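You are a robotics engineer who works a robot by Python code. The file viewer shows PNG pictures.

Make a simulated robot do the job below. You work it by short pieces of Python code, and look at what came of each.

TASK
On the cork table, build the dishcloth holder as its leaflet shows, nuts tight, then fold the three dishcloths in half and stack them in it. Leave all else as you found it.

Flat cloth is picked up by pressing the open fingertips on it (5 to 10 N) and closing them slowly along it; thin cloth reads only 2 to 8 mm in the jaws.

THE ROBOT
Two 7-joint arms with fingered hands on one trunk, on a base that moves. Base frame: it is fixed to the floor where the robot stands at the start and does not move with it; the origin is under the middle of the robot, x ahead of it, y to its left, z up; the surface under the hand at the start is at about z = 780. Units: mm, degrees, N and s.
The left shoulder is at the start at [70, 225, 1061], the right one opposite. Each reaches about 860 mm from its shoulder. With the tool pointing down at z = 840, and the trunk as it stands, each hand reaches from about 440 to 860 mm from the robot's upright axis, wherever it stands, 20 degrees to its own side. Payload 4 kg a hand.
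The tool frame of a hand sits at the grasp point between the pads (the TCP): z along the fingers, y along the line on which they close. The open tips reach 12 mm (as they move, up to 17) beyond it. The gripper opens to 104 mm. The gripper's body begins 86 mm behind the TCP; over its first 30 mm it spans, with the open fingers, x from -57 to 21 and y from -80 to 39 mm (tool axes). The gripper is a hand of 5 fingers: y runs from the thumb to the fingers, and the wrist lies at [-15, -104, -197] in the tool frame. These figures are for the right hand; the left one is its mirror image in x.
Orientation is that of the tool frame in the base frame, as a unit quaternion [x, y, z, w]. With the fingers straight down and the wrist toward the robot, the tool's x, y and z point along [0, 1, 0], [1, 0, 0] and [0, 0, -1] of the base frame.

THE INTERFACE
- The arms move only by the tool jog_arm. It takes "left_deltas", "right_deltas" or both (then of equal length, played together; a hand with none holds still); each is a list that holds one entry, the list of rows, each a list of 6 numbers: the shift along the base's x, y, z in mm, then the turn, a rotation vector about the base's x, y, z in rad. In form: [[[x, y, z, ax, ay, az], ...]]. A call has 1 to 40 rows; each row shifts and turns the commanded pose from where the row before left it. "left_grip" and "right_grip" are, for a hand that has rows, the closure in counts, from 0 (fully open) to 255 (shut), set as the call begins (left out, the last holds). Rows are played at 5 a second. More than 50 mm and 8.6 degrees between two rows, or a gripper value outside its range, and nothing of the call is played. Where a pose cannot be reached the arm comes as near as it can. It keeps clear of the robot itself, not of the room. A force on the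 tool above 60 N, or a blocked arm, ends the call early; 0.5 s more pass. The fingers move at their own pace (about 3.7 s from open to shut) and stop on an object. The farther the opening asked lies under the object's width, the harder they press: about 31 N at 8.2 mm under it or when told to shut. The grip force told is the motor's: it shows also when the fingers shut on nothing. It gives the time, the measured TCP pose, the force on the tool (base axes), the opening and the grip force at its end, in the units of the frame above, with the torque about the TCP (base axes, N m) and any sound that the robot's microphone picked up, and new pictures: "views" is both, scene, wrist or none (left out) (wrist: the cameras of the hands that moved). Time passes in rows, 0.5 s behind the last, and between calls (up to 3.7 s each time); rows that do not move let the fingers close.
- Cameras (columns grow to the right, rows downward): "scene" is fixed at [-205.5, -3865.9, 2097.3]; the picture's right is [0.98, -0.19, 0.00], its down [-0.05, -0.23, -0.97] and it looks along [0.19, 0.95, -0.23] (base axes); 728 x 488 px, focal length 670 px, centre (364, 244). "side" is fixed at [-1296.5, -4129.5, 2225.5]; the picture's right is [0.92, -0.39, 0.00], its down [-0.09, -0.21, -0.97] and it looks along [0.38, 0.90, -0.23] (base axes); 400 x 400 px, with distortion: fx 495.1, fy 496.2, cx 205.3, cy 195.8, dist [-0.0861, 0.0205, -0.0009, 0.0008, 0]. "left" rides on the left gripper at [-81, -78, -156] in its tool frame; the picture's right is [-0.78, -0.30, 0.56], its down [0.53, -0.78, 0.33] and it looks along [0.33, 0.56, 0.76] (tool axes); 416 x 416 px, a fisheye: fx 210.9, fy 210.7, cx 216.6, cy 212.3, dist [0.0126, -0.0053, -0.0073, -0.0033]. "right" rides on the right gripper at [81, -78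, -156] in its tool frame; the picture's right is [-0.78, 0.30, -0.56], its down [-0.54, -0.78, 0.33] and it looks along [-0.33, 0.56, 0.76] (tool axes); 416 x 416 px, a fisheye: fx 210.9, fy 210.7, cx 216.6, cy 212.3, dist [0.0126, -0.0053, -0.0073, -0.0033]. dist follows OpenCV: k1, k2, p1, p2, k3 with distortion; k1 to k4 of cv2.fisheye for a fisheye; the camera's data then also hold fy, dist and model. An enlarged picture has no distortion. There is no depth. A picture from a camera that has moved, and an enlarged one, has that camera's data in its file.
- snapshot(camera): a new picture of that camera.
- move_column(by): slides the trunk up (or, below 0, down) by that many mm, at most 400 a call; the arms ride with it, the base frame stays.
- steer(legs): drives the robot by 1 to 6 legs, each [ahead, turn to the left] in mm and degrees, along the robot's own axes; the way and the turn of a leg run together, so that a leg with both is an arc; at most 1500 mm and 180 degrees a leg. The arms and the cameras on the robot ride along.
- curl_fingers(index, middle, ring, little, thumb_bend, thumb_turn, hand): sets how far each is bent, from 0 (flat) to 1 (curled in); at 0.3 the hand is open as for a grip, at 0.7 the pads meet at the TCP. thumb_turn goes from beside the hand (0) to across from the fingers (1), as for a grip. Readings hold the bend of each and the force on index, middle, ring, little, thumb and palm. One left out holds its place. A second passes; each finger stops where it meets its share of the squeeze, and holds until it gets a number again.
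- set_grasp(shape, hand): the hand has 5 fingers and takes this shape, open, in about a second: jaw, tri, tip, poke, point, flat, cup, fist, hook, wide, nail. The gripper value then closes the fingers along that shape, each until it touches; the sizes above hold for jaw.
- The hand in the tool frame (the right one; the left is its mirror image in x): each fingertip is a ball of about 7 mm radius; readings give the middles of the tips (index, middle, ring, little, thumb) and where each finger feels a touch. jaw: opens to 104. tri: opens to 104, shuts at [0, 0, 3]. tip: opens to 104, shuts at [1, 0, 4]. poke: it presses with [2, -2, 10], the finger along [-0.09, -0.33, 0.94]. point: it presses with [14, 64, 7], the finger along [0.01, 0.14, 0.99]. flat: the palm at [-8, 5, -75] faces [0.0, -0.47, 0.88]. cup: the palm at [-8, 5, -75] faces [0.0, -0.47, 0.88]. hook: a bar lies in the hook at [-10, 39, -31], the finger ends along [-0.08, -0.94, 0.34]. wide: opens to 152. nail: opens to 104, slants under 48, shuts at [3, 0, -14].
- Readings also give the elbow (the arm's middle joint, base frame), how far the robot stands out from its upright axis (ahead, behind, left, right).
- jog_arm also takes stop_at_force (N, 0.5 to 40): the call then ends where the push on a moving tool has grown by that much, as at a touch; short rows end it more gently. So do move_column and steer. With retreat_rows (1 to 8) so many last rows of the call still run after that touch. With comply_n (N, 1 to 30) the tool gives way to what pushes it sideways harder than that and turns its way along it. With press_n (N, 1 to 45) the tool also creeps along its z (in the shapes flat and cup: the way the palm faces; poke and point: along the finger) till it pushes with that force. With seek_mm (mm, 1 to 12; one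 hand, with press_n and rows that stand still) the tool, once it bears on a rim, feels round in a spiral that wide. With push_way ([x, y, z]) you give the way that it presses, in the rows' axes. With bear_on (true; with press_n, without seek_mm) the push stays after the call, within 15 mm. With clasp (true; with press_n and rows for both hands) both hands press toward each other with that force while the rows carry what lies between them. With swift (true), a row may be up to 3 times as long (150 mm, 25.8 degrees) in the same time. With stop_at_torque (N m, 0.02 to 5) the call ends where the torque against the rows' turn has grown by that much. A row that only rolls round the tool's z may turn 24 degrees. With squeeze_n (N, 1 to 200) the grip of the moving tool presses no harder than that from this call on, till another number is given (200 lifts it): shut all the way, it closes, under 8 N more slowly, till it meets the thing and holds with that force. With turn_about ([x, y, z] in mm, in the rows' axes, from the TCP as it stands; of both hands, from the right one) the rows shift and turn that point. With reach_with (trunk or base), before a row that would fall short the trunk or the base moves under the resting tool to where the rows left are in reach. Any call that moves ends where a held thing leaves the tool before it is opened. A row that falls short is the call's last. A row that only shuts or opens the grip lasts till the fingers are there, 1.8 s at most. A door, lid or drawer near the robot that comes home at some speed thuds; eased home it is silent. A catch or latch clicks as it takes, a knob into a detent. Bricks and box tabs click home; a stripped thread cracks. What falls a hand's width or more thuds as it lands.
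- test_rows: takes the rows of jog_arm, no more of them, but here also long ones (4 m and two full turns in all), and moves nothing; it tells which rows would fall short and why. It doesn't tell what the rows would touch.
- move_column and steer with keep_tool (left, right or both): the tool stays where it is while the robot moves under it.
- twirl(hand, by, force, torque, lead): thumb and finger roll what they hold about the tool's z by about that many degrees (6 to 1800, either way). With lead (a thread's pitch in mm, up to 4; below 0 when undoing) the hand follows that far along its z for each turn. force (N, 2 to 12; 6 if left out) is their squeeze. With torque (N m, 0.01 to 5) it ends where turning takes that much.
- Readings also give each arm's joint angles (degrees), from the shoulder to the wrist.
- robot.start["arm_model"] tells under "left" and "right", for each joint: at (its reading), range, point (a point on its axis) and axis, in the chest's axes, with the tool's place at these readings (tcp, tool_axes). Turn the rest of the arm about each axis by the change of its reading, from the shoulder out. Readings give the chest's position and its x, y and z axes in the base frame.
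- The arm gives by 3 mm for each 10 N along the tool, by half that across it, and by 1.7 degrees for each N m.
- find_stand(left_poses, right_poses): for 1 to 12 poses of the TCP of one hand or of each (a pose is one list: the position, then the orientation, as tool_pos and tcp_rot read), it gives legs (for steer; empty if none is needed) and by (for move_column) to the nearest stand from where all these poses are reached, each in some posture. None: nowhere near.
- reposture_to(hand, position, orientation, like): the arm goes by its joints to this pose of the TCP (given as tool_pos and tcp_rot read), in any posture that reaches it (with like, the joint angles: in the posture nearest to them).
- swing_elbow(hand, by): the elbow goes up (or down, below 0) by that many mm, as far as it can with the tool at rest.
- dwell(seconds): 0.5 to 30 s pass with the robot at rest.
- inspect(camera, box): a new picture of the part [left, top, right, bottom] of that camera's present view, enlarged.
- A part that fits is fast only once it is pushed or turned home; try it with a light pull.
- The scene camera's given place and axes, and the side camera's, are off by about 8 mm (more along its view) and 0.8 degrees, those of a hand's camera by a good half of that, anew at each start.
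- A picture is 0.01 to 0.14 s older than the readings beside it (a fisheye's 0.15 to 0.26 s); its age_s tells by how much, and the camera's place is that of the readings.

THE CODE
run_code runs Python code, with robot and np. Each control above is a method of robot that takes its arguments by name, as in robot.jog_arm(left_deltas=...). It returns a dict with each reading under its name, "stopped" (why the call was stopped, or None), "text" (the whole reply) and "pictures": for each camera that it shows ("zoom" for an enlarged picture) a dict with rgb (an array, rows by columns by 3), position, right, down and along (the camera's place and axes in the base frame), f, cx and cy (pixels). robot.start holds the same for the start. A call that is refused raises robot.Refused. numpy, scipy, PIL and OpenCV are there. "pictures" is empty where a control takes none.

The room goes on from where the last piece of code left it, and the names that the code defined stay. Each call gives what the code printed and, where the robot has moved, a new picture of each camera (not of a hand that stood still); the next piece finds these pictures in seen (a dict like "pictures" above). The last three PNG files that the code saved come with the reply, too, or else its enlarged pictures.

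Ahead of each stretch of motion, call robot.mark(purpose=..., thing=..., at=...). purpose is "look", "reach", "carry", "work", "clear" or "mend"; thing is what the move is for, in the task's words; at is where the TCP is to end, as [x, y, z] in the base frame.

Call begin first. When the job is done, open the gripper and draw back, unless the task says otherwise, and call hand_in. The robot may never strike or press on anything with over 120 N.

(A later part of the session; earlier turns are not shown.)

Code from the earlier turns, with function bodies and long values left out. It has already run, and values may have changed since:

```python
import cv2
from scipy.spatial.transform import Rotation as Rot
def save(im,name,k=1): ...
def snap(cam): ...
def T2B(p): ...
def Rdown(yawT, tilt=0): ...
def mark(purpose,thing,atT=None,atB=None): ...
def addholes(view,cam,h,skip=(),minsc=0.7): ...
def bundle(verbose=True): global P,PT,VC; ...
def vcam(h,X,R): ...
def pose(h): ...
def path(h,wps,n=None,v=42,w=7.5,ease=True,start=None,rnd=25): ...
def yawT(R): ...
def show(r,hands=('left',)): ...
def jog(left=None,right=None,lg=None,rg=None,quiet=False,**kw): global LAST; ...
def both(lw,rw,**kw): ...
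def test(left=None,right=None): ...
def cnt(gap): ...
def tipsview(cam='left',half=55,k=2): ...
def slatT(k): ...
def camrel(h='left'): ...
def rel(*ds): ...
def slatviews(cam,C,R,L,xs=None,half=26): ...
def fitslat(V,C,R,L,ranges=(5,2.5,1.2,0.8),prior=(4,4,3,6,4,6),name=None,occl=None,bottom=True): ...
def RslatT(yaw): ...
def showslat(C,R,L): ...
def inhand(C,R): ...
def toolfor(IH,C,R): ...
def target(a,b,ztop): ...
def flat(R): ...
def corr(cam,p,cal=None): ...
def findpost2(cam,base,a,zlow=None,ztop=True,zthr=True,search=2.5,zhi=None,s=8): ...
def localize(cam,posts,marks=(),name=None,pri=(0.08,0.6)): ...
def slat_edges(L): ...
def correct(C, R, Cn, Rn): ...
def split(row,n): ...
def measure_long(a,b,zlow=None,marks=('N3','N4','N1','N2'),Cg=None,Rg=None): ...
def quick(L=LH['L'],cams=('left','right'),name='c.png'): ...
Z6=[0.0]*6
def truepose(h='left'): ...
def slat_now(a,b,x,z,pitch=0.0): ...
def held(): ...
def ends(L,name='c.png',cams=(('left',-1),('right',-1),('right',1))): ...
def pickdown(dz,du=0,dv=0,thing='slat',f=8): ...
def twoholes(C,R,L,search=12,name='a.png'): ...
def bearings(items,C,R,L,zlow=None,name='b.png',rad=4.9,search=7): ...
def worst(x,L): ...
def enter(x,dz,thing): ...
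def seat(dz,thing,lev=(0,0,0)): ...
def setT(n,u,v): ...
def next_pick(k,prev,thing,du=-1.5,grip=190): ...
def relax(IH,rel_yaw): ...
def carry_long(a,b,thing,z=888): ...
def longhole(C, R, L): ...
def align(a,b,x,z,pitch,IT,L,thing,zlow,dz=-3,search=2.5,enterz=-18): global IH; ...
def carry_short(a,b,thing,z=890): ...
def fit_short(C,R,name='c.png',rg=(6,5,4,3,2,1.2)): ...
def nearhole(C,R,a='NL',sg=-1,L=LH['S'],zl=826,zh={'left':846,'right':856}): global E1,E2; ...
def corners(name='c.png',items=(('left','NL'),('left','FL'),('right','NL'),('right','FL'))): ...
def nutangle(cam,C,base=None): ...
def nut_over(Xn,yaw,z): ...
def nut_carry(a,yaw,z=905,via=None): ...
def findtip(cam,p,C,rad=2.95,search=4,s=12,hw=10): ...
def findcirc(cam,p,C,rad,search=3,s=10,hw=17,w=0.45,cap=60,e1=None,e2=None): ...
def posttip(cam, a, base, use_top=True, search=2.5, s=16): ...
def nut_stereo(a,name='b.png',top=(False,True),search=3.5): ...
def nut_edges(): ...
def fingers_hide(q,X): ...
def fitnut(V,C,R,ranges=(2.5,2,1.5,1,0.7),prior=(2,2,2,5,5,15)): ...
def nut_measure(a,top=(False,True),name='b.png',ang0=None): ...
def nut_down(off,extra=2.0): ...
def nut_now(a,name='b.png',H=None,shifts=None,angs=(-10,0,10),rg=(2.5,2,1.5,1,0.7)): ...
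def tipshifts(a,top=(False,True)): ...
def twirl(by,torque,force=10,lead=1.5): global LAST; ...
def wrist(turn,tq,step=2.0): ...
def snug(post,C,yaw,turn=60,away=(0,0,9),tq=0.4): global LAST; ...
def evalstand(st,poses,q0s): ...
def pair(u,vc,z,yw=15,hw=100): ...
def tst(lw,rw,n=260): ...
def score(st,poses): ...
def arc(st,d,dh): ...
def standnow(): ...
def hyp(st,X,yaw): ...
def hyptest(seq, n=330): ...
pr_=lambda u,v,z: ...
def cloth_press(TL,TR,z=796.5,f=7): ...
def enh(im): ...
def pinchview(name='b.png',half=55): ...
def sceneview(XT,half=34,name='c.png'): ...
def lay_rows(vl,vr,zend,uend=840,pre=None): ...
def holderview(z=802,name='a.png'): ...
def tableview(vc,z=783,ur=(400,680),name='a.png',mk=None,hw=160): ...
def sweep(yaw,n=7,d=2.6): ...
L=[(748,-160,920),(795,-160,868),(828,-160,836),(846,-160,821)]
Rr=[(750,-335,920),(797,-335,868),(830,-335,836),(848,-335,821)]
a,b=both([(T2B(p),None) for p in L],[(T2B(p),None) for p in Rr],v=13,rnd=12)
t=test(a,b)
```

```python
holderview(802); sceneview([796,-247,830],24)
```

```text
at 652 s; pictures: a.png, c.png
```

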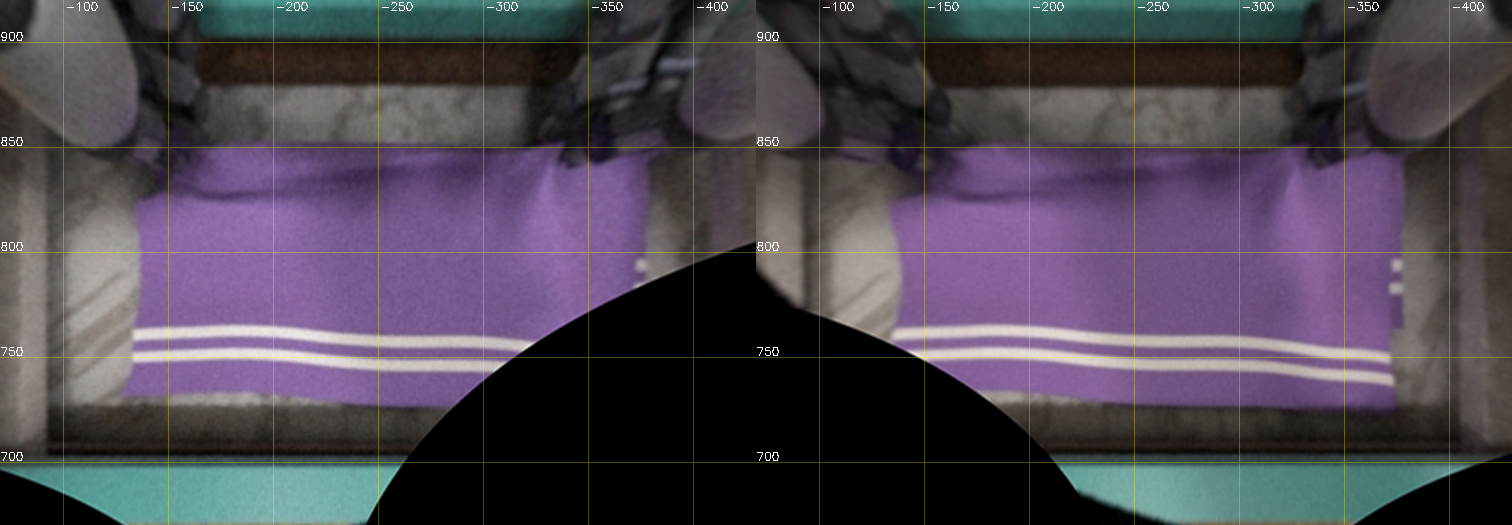

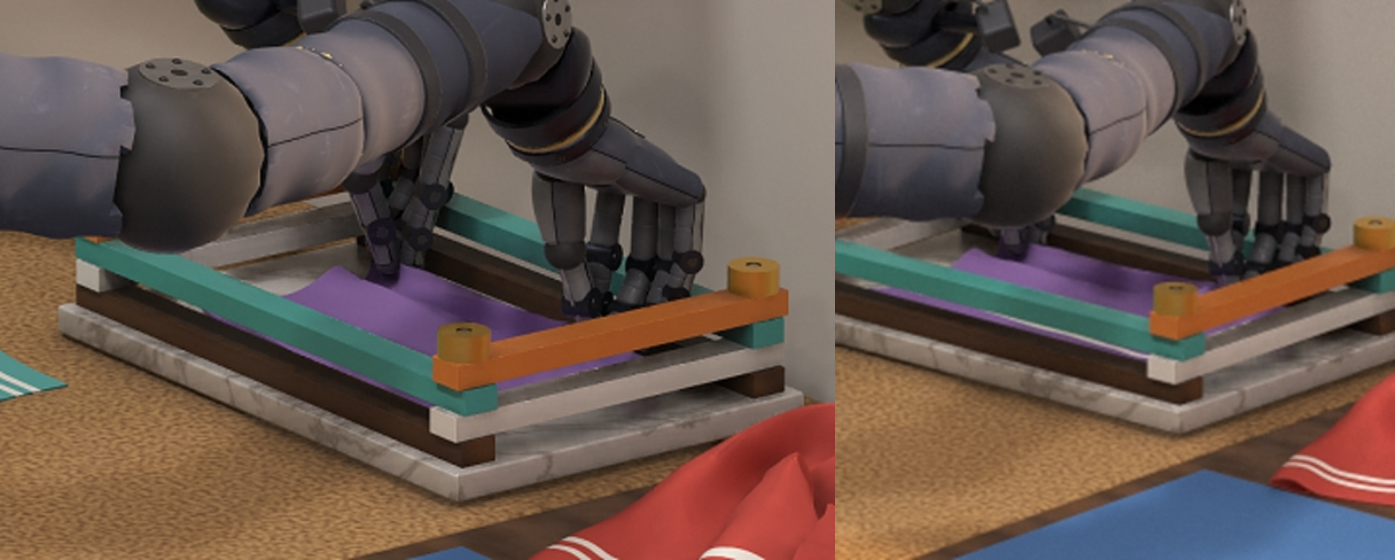

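```python
mark('mend','dishcloth',atT=[762,-152,840])
r=jog(rel((3,0,0),(3,0,0)),rel((3,0,0),(3,0,0)),quiet=True)
up=rel((0,0,1),(-2,0,2),(-2,0,3),(-2,0,5),(-2,0,8),(-4,0,10))
r=jog(up,up,lg=cnt(28),rg=cnt(28),squeeze_n=200)
if r['stopped'] is None:
    a,b=both([(T2B([800,-155,855]),None),(T2B([762,-152,842]),None)],[(T2B([800,-340,855]),None),(T2B([760,-343,842]),None)],v=18)
    r=jog(a,b)
```

```text
t 654.7 stopped None []
left T [ 841.2 -159.1  849.5] yaw -12.45 zax [ 0.001  0.003 -1.   ] F [-0.4  1.3 -0.4] gap 33.0 gf 0.0 ff [0.0, 0.0, 0.1, 0.0, 0.0, 0.1]
   tips [[-5.8, 21.5, 3.5], [10.1, 27.2, 5.6], [27.4, 25.2, 0.5], [43.1, 24.0, -12.3], [-0.2, -23.3, 2.9]] q [97.0, 25.0, -103.0, 81.0, 63.0, -63.0, 68.0] elb [ 618.  158. 1095.] chestz 1062.8
right T [ 842.5 -337.   850.7] yaw 12.9 zax [ 0.004 -0.002 -1.   ] F [-0.3 -0.7  1.6] gap 34.4 gf 0.1 ff [0.1, 0.9, 0.0, 0.0, 0.0, 0.0]
   tips [[6.3, 20.7, 4.0], [-11.0, 34.1, 5.1], [-28.2, 29.4, 0.8], [-42.7, 25.0, -12.1], [0.2, -22.0, 2.9]] q [84.0, 20.0, -82.0, 61.0, -107.0, 57.0, -166.0] elb [ 455. -487. 1034.] chestz 1062.8
t 656.7 stopped None []
left T [ 761.4 -152.9  841.9] yaw -12.45 zax [ 0.  0. -1.] F [ 0.8  1.2 -0.1] gap 30.0 gf 0.0 ff [0.0, 0.0, 0.1, 0.1, 0.1, 0.0]
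   tips [[-5.8, 21.5, 3.5], [11.8, 21.4, 3.3], [27.0, 22.4, 0.8], [43.1, 24.0, -12.3], [-0.5, -22.1, 3.4]] q [98.0, 30.0, -104.0, 100.0, 58.0, -70.0, 82.0] elb [ 613.  185. 1100.] chestz 1063.5
right T [ 759.6 -342.9  841.4] yaw 12.9 zax [ 0.001 -0.002 -1.   ] F [0.8 0.8 0.6] gap 29.4 gf 0.1 ff [0.1, 0.0, 0.0, 0.0, 0.1, 0.0]
   tips [[6.3, 20.7, 4.0], [-10.6, 22.3, 4.7], [-27.6, 22.1, 0.4], [-42.7, 25.0, -12.1], [0.2, -22.0, 2.9]] q [83.0, 34.0, -84.0, 87.0, -113.0, 59.0, -151.0] elb [ 401. -552. 1030.] chestz 1063.5
at 657 s; pictures: scene, right, left, side
```

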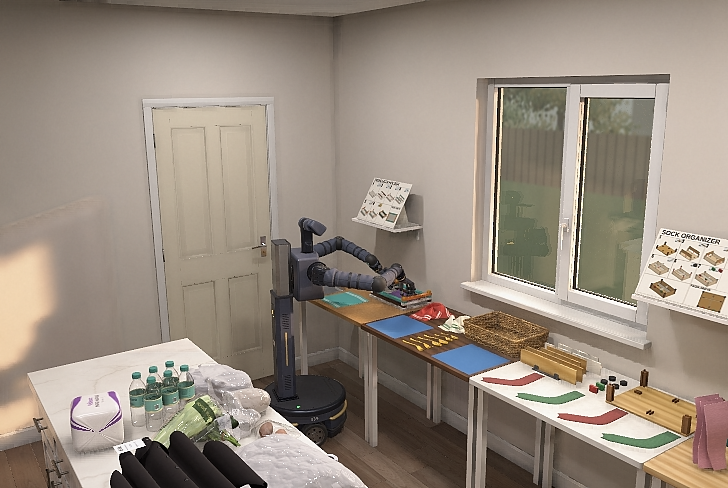

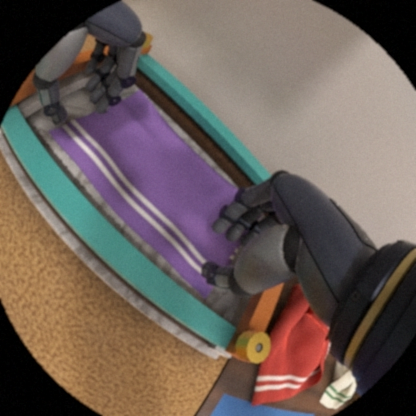

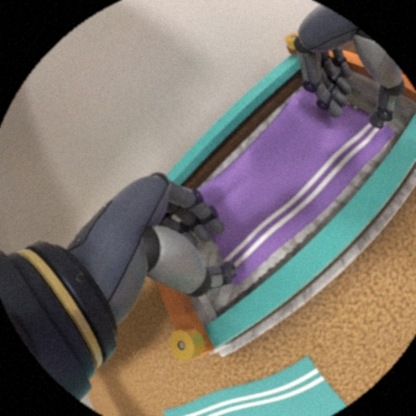

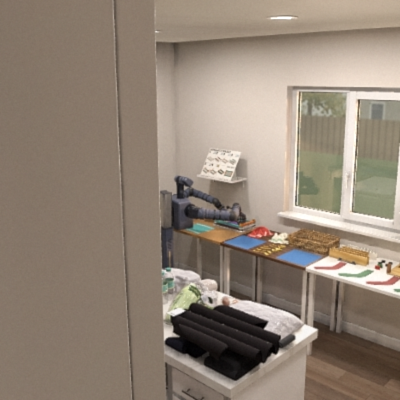

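```python
holderview(801); pinchview(half=60)
```

```text
at 657 s; pictures: a.png, b.png
```

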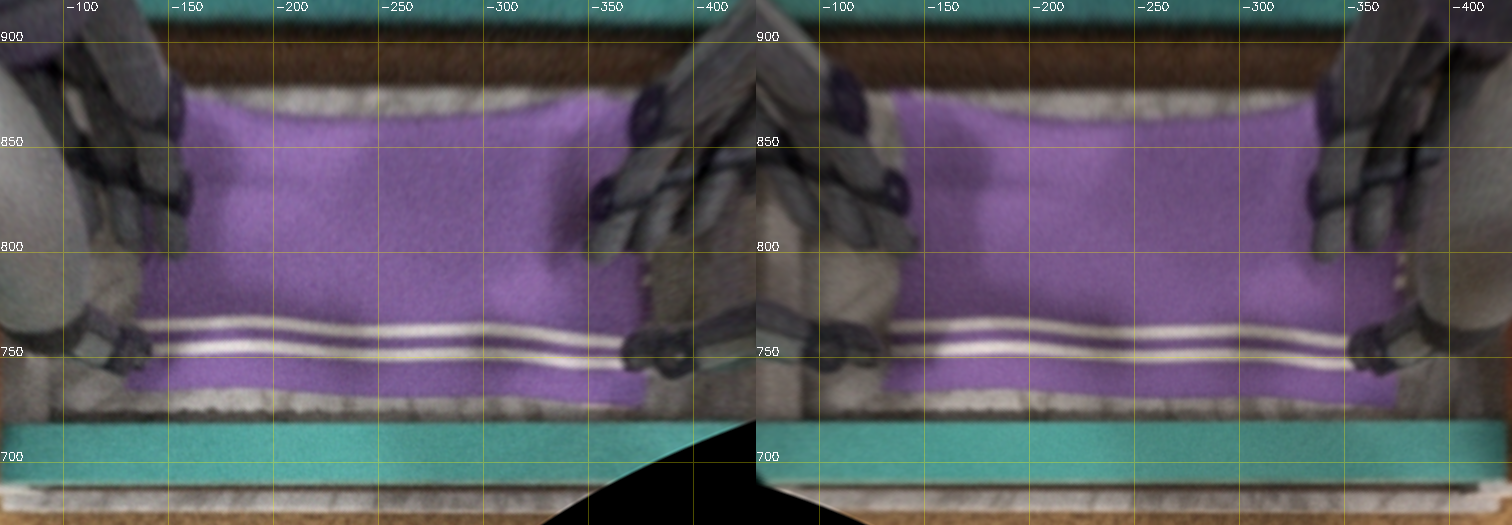

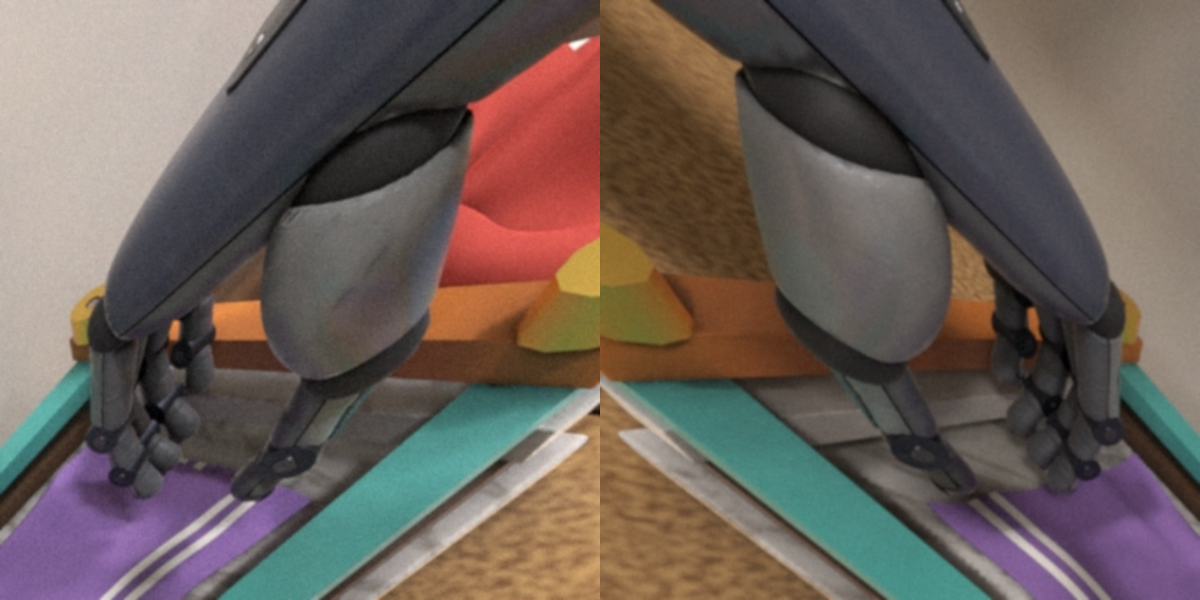

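```python
Rt=lambda yaw,tl: Rot.from_rotvec(T2B([0,np.radians(tl),0])).as_matrix()@Rdown(yaw)
XL,XR=T2B([756,-153,815]),T2B([755.5,-344,815]); mark('mend','dishcloth',atB=XL)
a,b=both([(XL+[0,0,12],Rt(-12.5,-2)),(XL,None)],[(XR+[0,0,12],Rt(13,-2)),(XR,None)],v=8,rnd=0)
r=jog(a,b,lg=cnt(26),rg=cnt(31))
r=jog([Z6]*4,[Z6]*4,press_n=7)
if r['stopped'] is None and pose('left')[0][2]<812.5 and pose('right')[0][2]<812.5:
    r=jog(sweep(-13,5,2.4)+[Z6],sweep(13,6,2.5),lg=255,rg=255,press_n=7,squeeze_n=20)
```

```text
t 658.2 stopped None []
left T [ 756.6 -152.9  814.4] yaw -13.02 zax [ 0.031 -0.004 -1.   ] F [ 0.   0.3 -0.1] gap 24.9 gf 0.1 ff [0.0, 0.0, 0.1, 0.0, 0.1, 0.1]
   tips [[-6.5, 19.3, 4.0], [11.4, 20.1, 4.2], [26.6, 20.6, -0.1], [43.3, 23.1, -11.6], [-0.1, -20.9, 3.0]] q [95.0, 30.0, -106.0, 102.0, 51.0, -69.0, 86.0] elb [ 614.  186. 1083.] chestz 1063.5
right T [ 755.7 -344.2  815.3] yaw 13.01 zax [ 0.033 -0.001 -0.999] F [ 0.5 -0.4  0.3] gap 30.8 gf 0.1 ff [0.1, 0.1, 0.0, 0.0, 0.0, 0.0]
   tips [[5.5, 21.9, 3.6], [-11.0, 23.3, 3.9], [-28.1, 23.1, 0.1], [-41.9, 24.6, -11.7], [0.3, -22.9, 2.8]] q [80.0, 36.0, -84.0, 89.0, -118.0, 55.0, -149.0] elb [ 394. -556. 1016.] chestz 1063.5
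t 659.5 stopped None []
left T [ 756.8 -153.1  811.2] yaw -13.02 zax [ 0.037 -0.006 -0.999] F [-0.3  0.9  6.8] gap 26.9 gf 0.1 ff [0.0, 0.0, 0.0, 0.1, 0.1, 0.0]
   tips [[-6.2, 19.3, 3.2], [11.4, 20.1, 4.2], [26.6, 20.6, -0.1], [43.3, 23.1, -11.6], [-0.1, -20.9, 3.0]] q [94.0, 30.0, -106.0, 102.0, 50.0, -69.0, 86.0] elb [ 615.  184. 1081.] chestz 1063.6
right T [ 755.1 -343.8  811.2] yaw 13.01 zax [ 0.037 -0.    -0.999] F [-0.6 -0.8  5.5] gap 31.6 gf 0.1 ff [0.1, 0.0, 0.0, 0.1, 0.0, 0.0]
   tips [[5.5, 21.9, 3.6], [-11.5, 22.1, 3.9], [-28.1, 23.1, 0.1], [-41.9, 24.6, -11.7], [-0.7, -23.3, 3.5]] q [79.0, 36.0, -85.0, 89.0, -118.0, 54.0, -149.0] elb [ 394. -556. 1013.] chestz 1063.6
t 661.9 stopped None []
left T [ 768.4 -155.8  810.4] yaw -13.02 zax [ 0.038 -0.008 -0.999] F [-2.1  1.7  6.2] gap 0.0 gf 19.9 ff [0.1, 0.1, 0.1, 0.1, 0.1, 0.0]
   tips [[-7.3, 1.4, 4.1], [9.7, 0.4, 2.7], [26.8, -0.2, -0.8], [43.0, 0.5, -12.4], [1.1, -0.9, 2.0]] q [94.0, 29.0, -106.0, 99.0, 51.0, -68.0, 85.0] elb [ 616.  181. 1078.] chestz 1063.5
right T [ 770.3 -339.5  811.8] yaw 13.01 zax [ 0.037 -0.    -0.999] F [-0.2 -1.   6.8] gap 0.0 gf 20.0 ff [0.1, 0.0, 0.0, 0.1, 0.0, 0.1]
   tips [[6.2, 2.7, 4.3], [-11.9, 2.1, 4.3], [-27.8, -0.2, -0.1], [-41.7, 1.5, -12.3], [-0.6, -9.3, 3.3]] q [80.0, 33.0, -85.0, 85.0, -117.0, 54.0, -150.0] elb [ 404. -545. 1013.] chestz 1063.5
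at 662 s; pictures: scene, right, left, side
```

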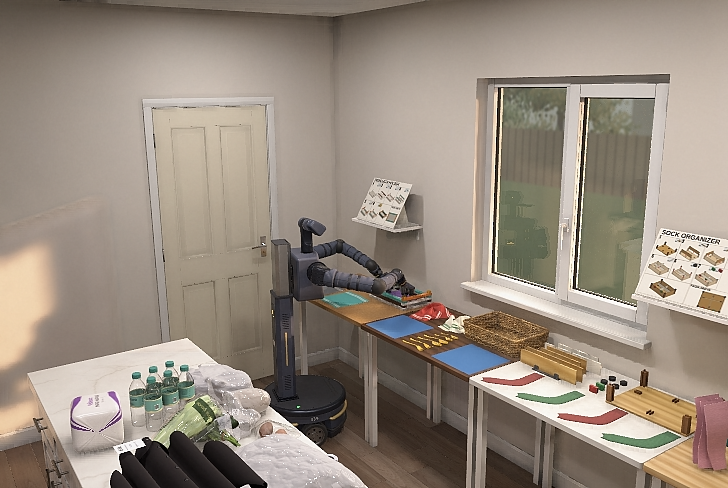

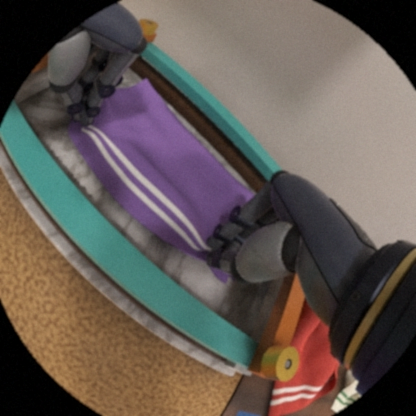

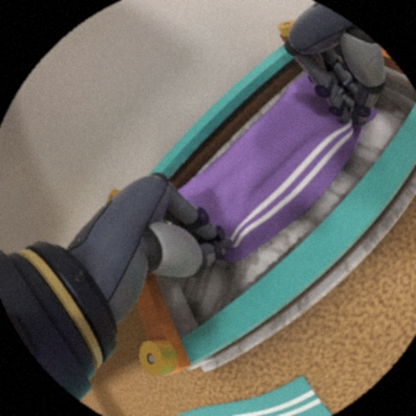

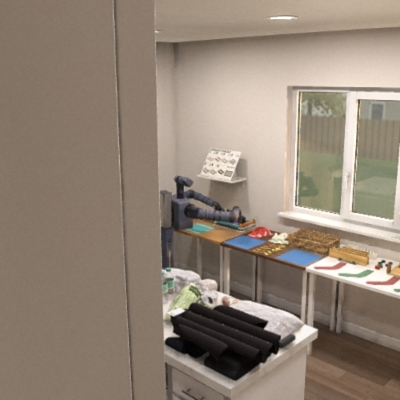

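```python
holderview(801); pinchview(half=50)
```

```text
at 662 s; pictures: a.png, b.png
```

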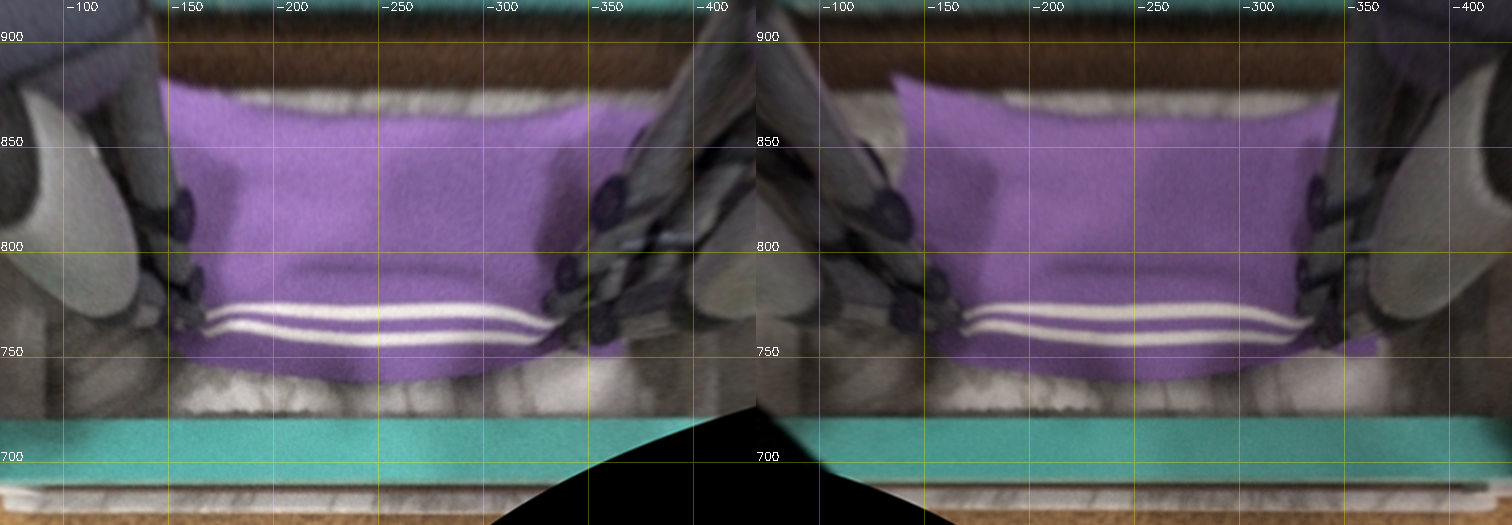

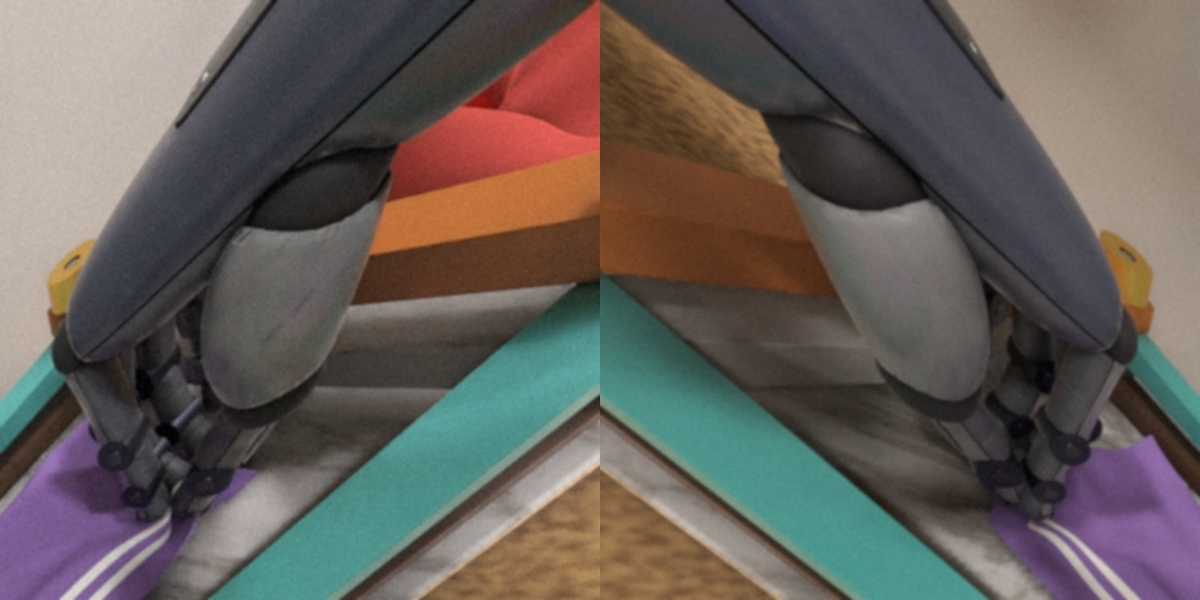

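```python
mark('mend','dishcloth',atT=[775,-156,850])
up=rel((0,0,2),(0,0,4),(1,0,6),(1,0,8),(2,0,10),(2,0,8),(1,0,4))
r=jog(up,up)
```

```text
t 663.8 stopped None []
left T [ 775.8 -155.9  848.7] yaw -13.03 zax [ 0.033 -0.003 -0.999] F [-0.5  0.1 -0.3] gap 0.0 gf 3.5 ff [0.0, 0.0, 0.0, 0.1, 0.0, 0.0]
   tips [[-6.4, 0.9, 4.9], [11.9, 3.1, 3.6], [26.9, 3.8, 0.2], [41.6, 4.5, -12.3], [2.0, -6.0, 1.9]] q [97.0, 30.0, -103.0, 98.0, 56.0, -70.0, 80.0] elb [ 614.  184. 1095.] chestz 1063.5
right T [ 777.3 -340.3  850.3] yaw 13.01 zax [ 0.034 -0.    -0.999] F [ 0.  -0.7  0.2] gap 0.0 gf 20.0 ff [0.1, 0.0, 0.0, 0.0, 0.0, 0.0]
   tips [[6.2, 2.7, 4.3], [-11.9, 2.1, 4.3], [-27.8, -0.2, -0.1], [-41.7, 1.5, -12.3], [-0.5, -8.8, 4.6]] q [83.0, 32.0, -83.0, 84.0, -113.0, 58.0, -152.0] elb [ 409. -543. 1032.] chestz 1063.5
at 664 s; pictures: scene, right, left, side
```

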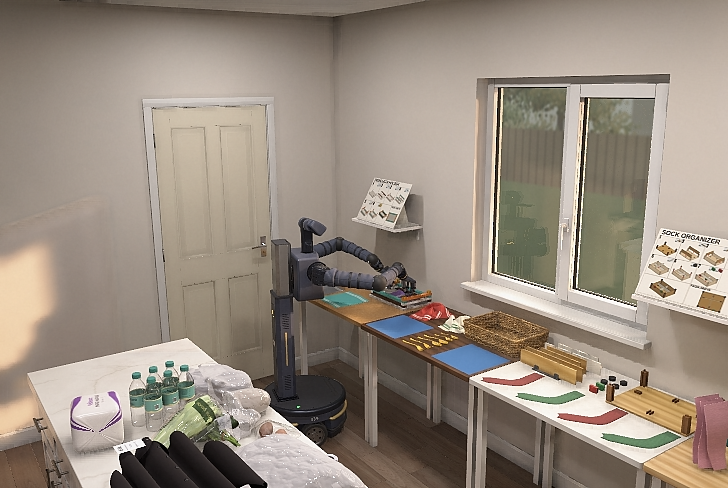

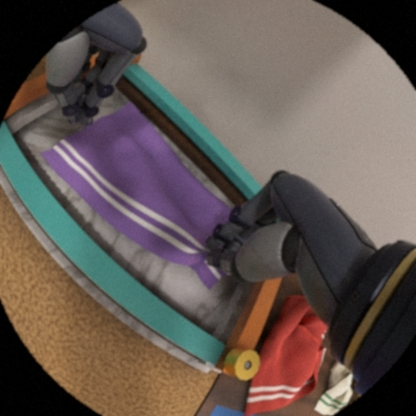

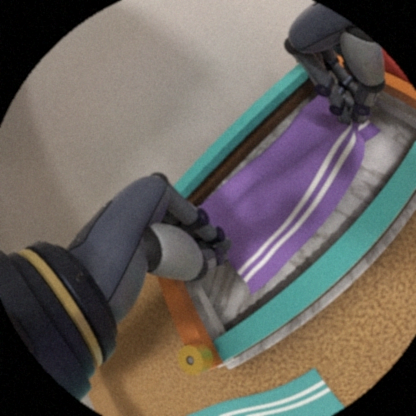

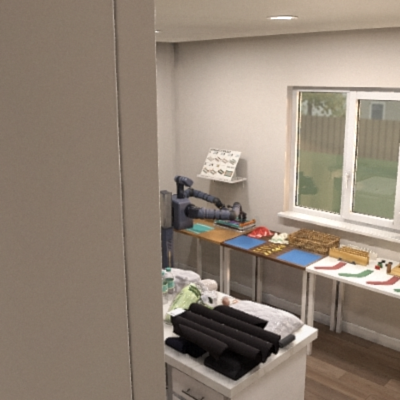

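```python
holderview(801); pinchview(half=60); sceneview([790,-247,830],22)
```

```text
at 668 s; pictures: a.png, b.png, c.png
```

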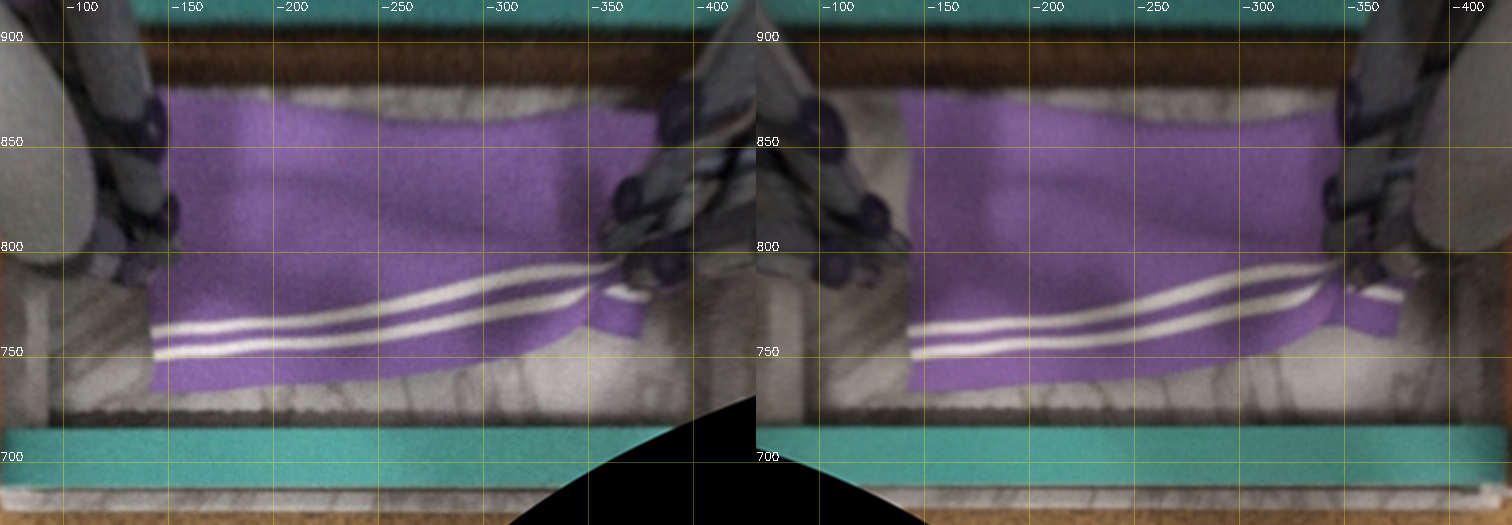

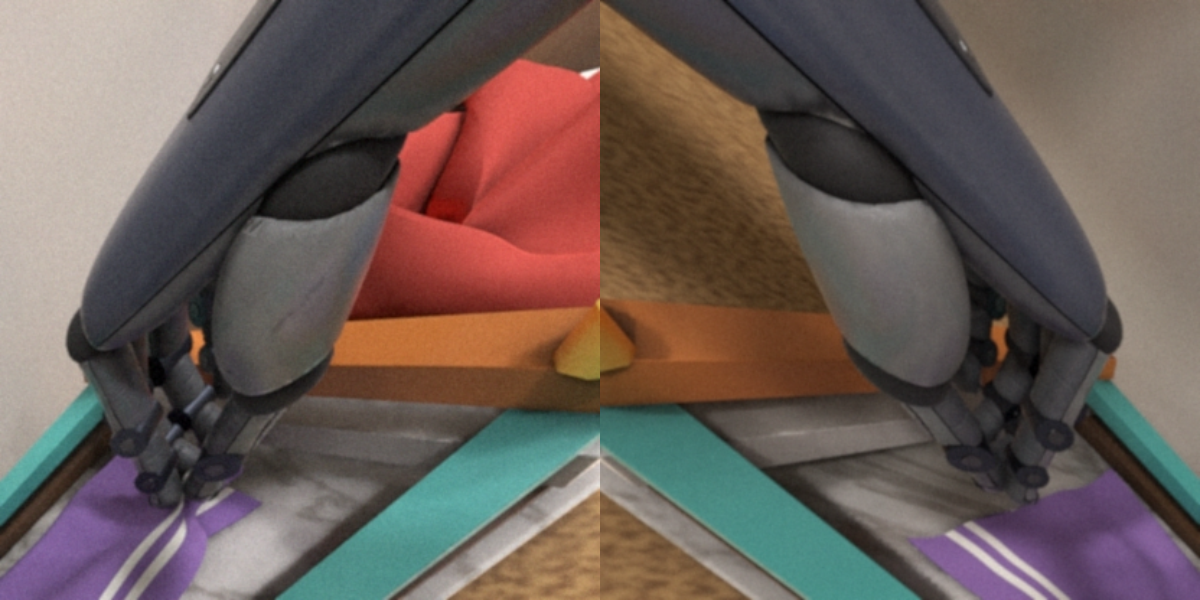

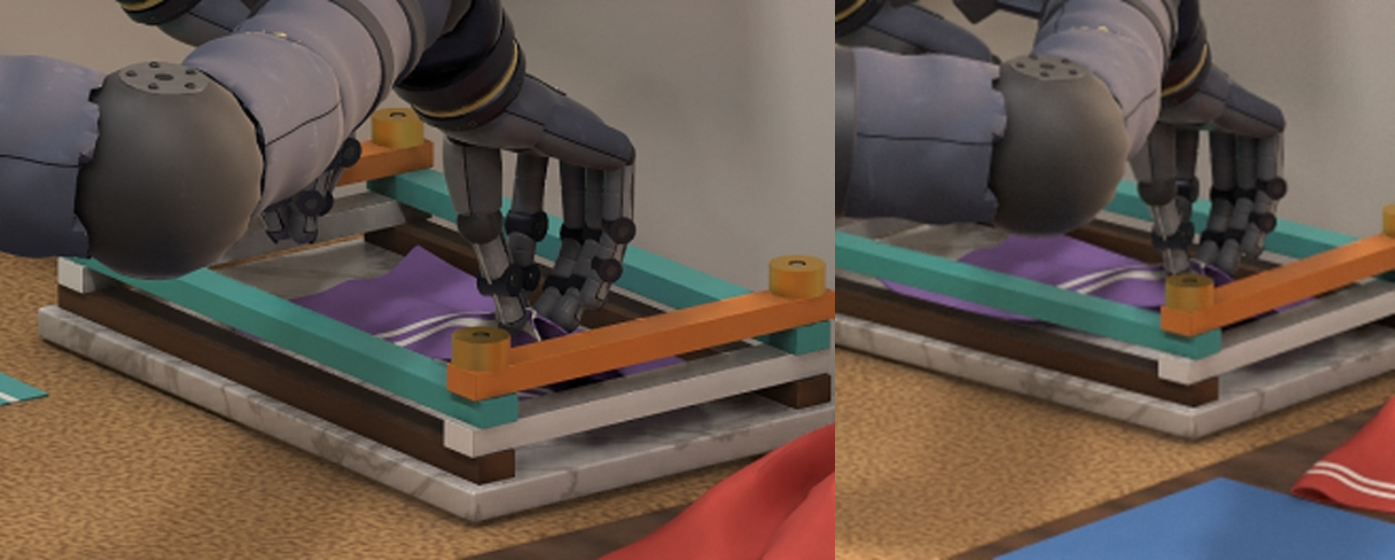

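```python
XL=T2B([762.5,-161,815]); mark('mend','dishcloth',atB=XL)
rows=path('left',[(XL+[0,0,16],None),(XL,None)],n=8,v=8,rnd=0)
r=jog(rows,lg=cnt(41))
r=jog([Z6]*4,press_n=7)
if r['stopped'] is None and pose('left')[0][2]<812.8:
    r=jog(sweep(-13,7,2.4),lg=255,press_n=7,squeeze_n=20)
    if r['stopped'] is None: r=jog(rel((0,0,2),(0,0,4),(0,1,6),(0,1,8),(0,2,10),(0,2,8),(0,1,4)))
```

```text
t 670.2 stopped None []
left T [ 762.  -160.8  814.2] yaw -13.03 zax [ 0.037  0.003 -0.999] F [-0.8 -0.   1. ] gap 39.8 gf 0.0 ff [0.0, 0.0, 0.0, 0.0, 0.0, 0.0]
   tips [[-5.8, 28.2, 4.2], [10.3, 27.4, 3.1], [28.2, 27.1, 0.2], [42.2, 29.9, -11.3], [-0.5, -28.6, 3.4]] q [95.0, 28.0, -106.0, 100.0, 52.0, -69.0, 86.0] elb [ 616.  176. 1082.] chestz 1062.3
t 671.3 stopped None []
left T [ 762.7 -160.9  811. ] yaw -13.03 zax [ 0.037  0.003 -0.999] F [-1.2  1.   5.3] gap 41.7 gf 0.1 ff [0.1, 0.0, 0.0, 0.1, 0.0, 0.0]
   tips [[-5.8, 28.2, 4.2], [10.3, 27.4, 3.1], [28.2, 27.1, 0.2], [42.2, 29.9, -11.3], [-0.5, -28.6, 3.4]] q [94.0, 28.0, -106.0, 100.0, 51.0, -69.0, 86.0] elb [ 616.  175. 1080.] chestz 1062.3
t 674.0 stopped None []
left T [ 779.3 -164.8  811.6] yaw -13.03 zax [ 0.04   0.    -0.999] F [-0.2 -0.   7.3] gap 0.0 gf 19.6 ff [0.0, 0.0, 0.0, 0.1, 0.0, 0.0]
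   tips [[-7.7, 0.8, 3.9], [11.4, 2.9, 4.6], [28.2, -0.6, 0.0], [42.8, 2.1, -11.8], [-0.8, -10.8, 3.7]] q [94.0, 27.0, -105.0, 96.0, 52.0, -67.0, 83.0] elb [ 618.  170. 1077.] chestz 1062.3
t 675.7 stopped None []
left T [ 779.  -157.7  849.5] yaw -13.03 zax [ 0.037  0.003 -0.999] F [-0.7 -0.2  0.4] gap 0.0 gf 20.0 ff [0.1, 0.1, 0.0, 0.1, 0.0, 0.0]
   tips [[-6.1, 3.6, 4.7], [11.4, 2.9, 4.6], [28.2, -0.6, 0.0], [42.8, 2.1, -11.8], [-0.5, -9.7, 3.5]] q [97.0, 29.0, -103.0, 98.0, 56.0, -70.0, 80.0] elb [ 614.  180. 1095.] chestz 1062.3
at 676 s; pictures: scene, left, side
```

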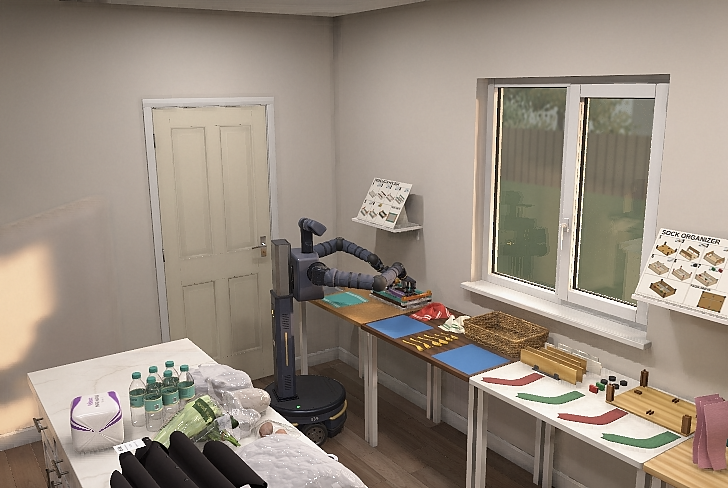

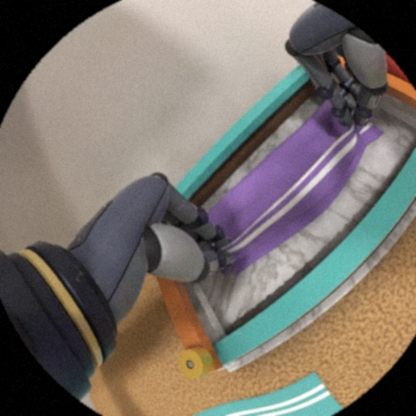

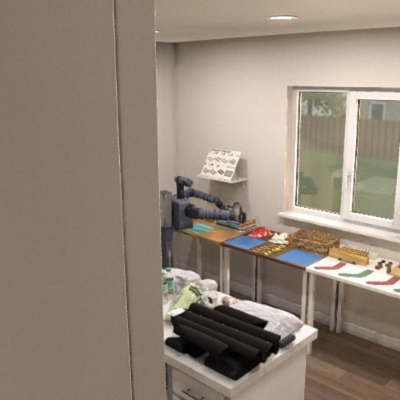

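```python
holderview(801); pinchview(half=60)
```

```text
at 677 s; pictures: a.png, b.png
```

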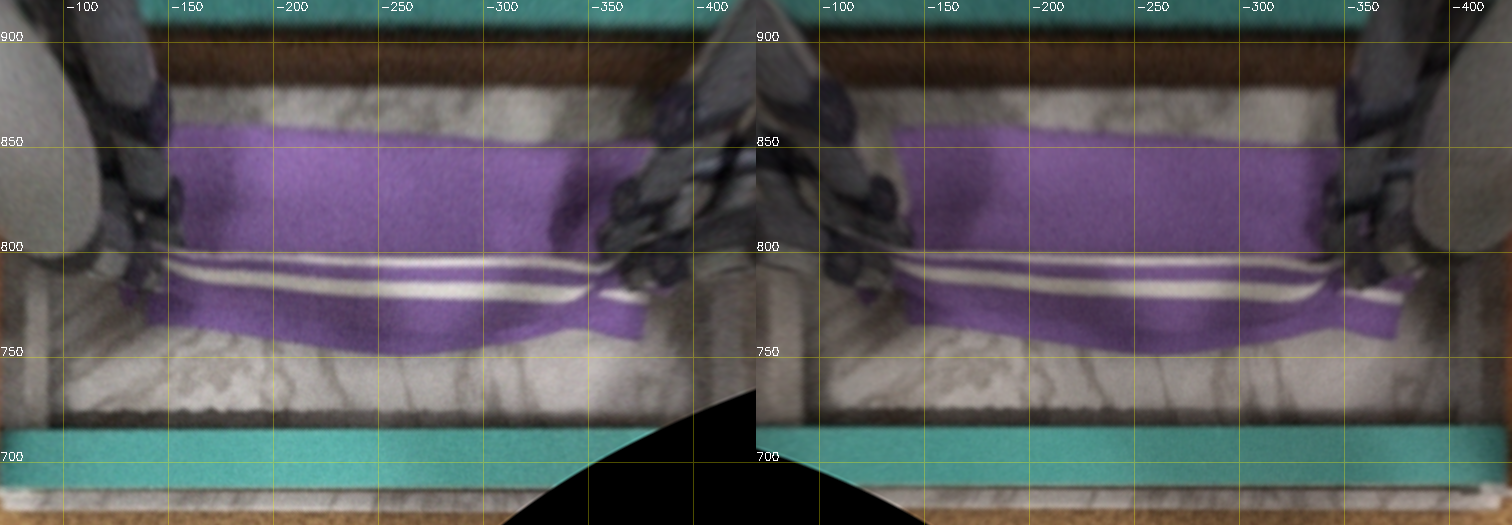

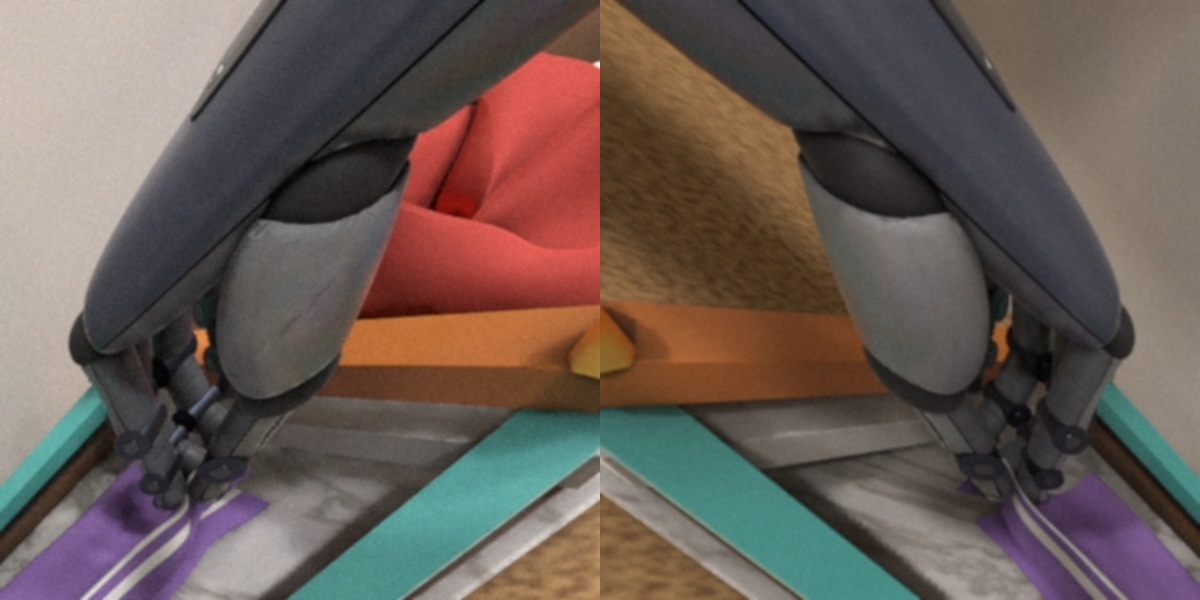

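```python
L=[(785,-155,900),(765,-152,980),(750,-151,1040)]; Rr=[(785,-342,900),(765,-343,980),(750,-343,1040)]
a,b=both([(T2B(p),Rdown(-12)) for p in L],[(T2B(p),Rdown(12)) for p in Rr],v=16,rnd=14)
t=test(a,b); print(len(a))
if t['text'].startswith('every'):
    mark('mend','dishcloth',atT=L[-1]); r=jog(a,b)
```

```text
every row is in reach
left fingertips at the last pose, as now bent (base frame): [[753.0, 149.0, 1036.0], [750.0, 165.0, 1036.0], [744.0, 182.0, 1040.0], [743.0, 197.0, 1051.0], [740.0, 152.0, 1036.0]]
right fingertips at the last pose, as now bent (base frame): [[823.0, -16.0, 1036.0], [833.0, -31.0, 1036.0], [840.0, -45.0, 1040.0], [850.0, -56.0, 1052.0], [818.0, -28.0, 1036.0]]
15
t 680.3 stopped None []
left T [ 749.6 -152.  1040. ] yaw -11.8 zax [ 0.004 -0.007 -1.   ] F [-0.2 -3.7 -1.1] gap 0.0 gf 20.1 ff [0.0, 0.1, 0.0, 0.0, 0.0, 0.0]
   tips [[-6.1, 3.6, 4.7], [11.4, 2.9, 4.6], [28.2, -0.6, 0.0], [42.8, 2.1, -11.8], [-0.5, -9.7, 3.5]] q [115.0, 29.0, -92.0, 95.0, 77.0, -85.0, 70.0] elb [ 591.  186. 1187.] chestz 1062.9
right T [ 750.5 -341.4 1039.9] yaw 12.23 zax [ 0.002  0.007 -1.   ] F [0.4 4.8 0.7] gap 0.0 gf 20.2 ff [0.0, 0.1, 0.1, 0.0, 0.0, 0.0]
   tips [[6.2, 2.7, 4.3], [-12.2, 2.7, 4.4], [-27.8, -0.2, -0.1], [-41.7, 1.5, -12.3], [-0.5, -8.8, 4.6]] q [101.0, 31.0, -75.0, 81.0, -99.0, 77.0, -156.0] elb [ 409. -538. 1122.] chestz 1062.9
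at 680 s; pictures: scene, right, left, side
```

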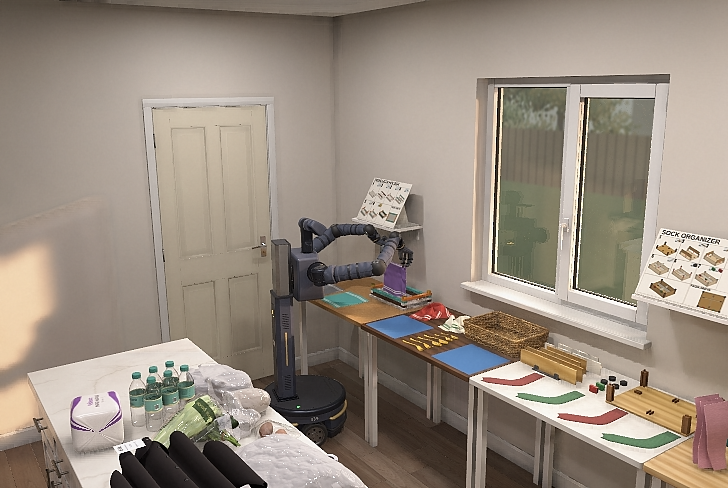

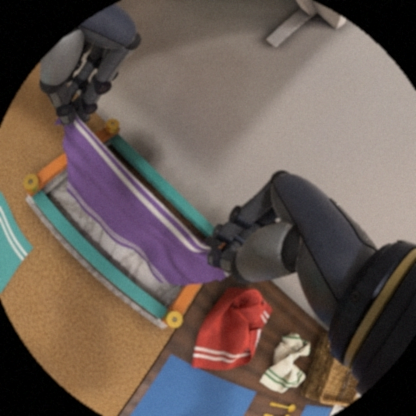

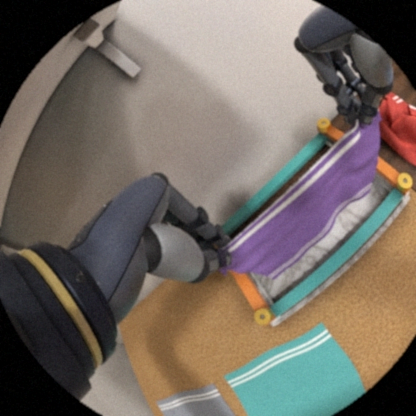

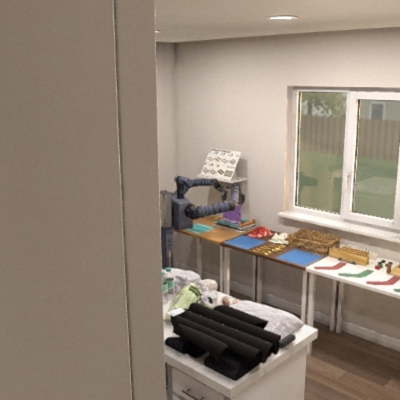

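```python
sceneview([745,-250,900],32)
save(np.hstack([cv2.resize(snap(c)['rgb'],(760,760),interpolation=cv2.INTER_CUBIC) for c in ('left','right')]),'b.png')
```

```text
at 683 s; pictures: c.png, b.png
```

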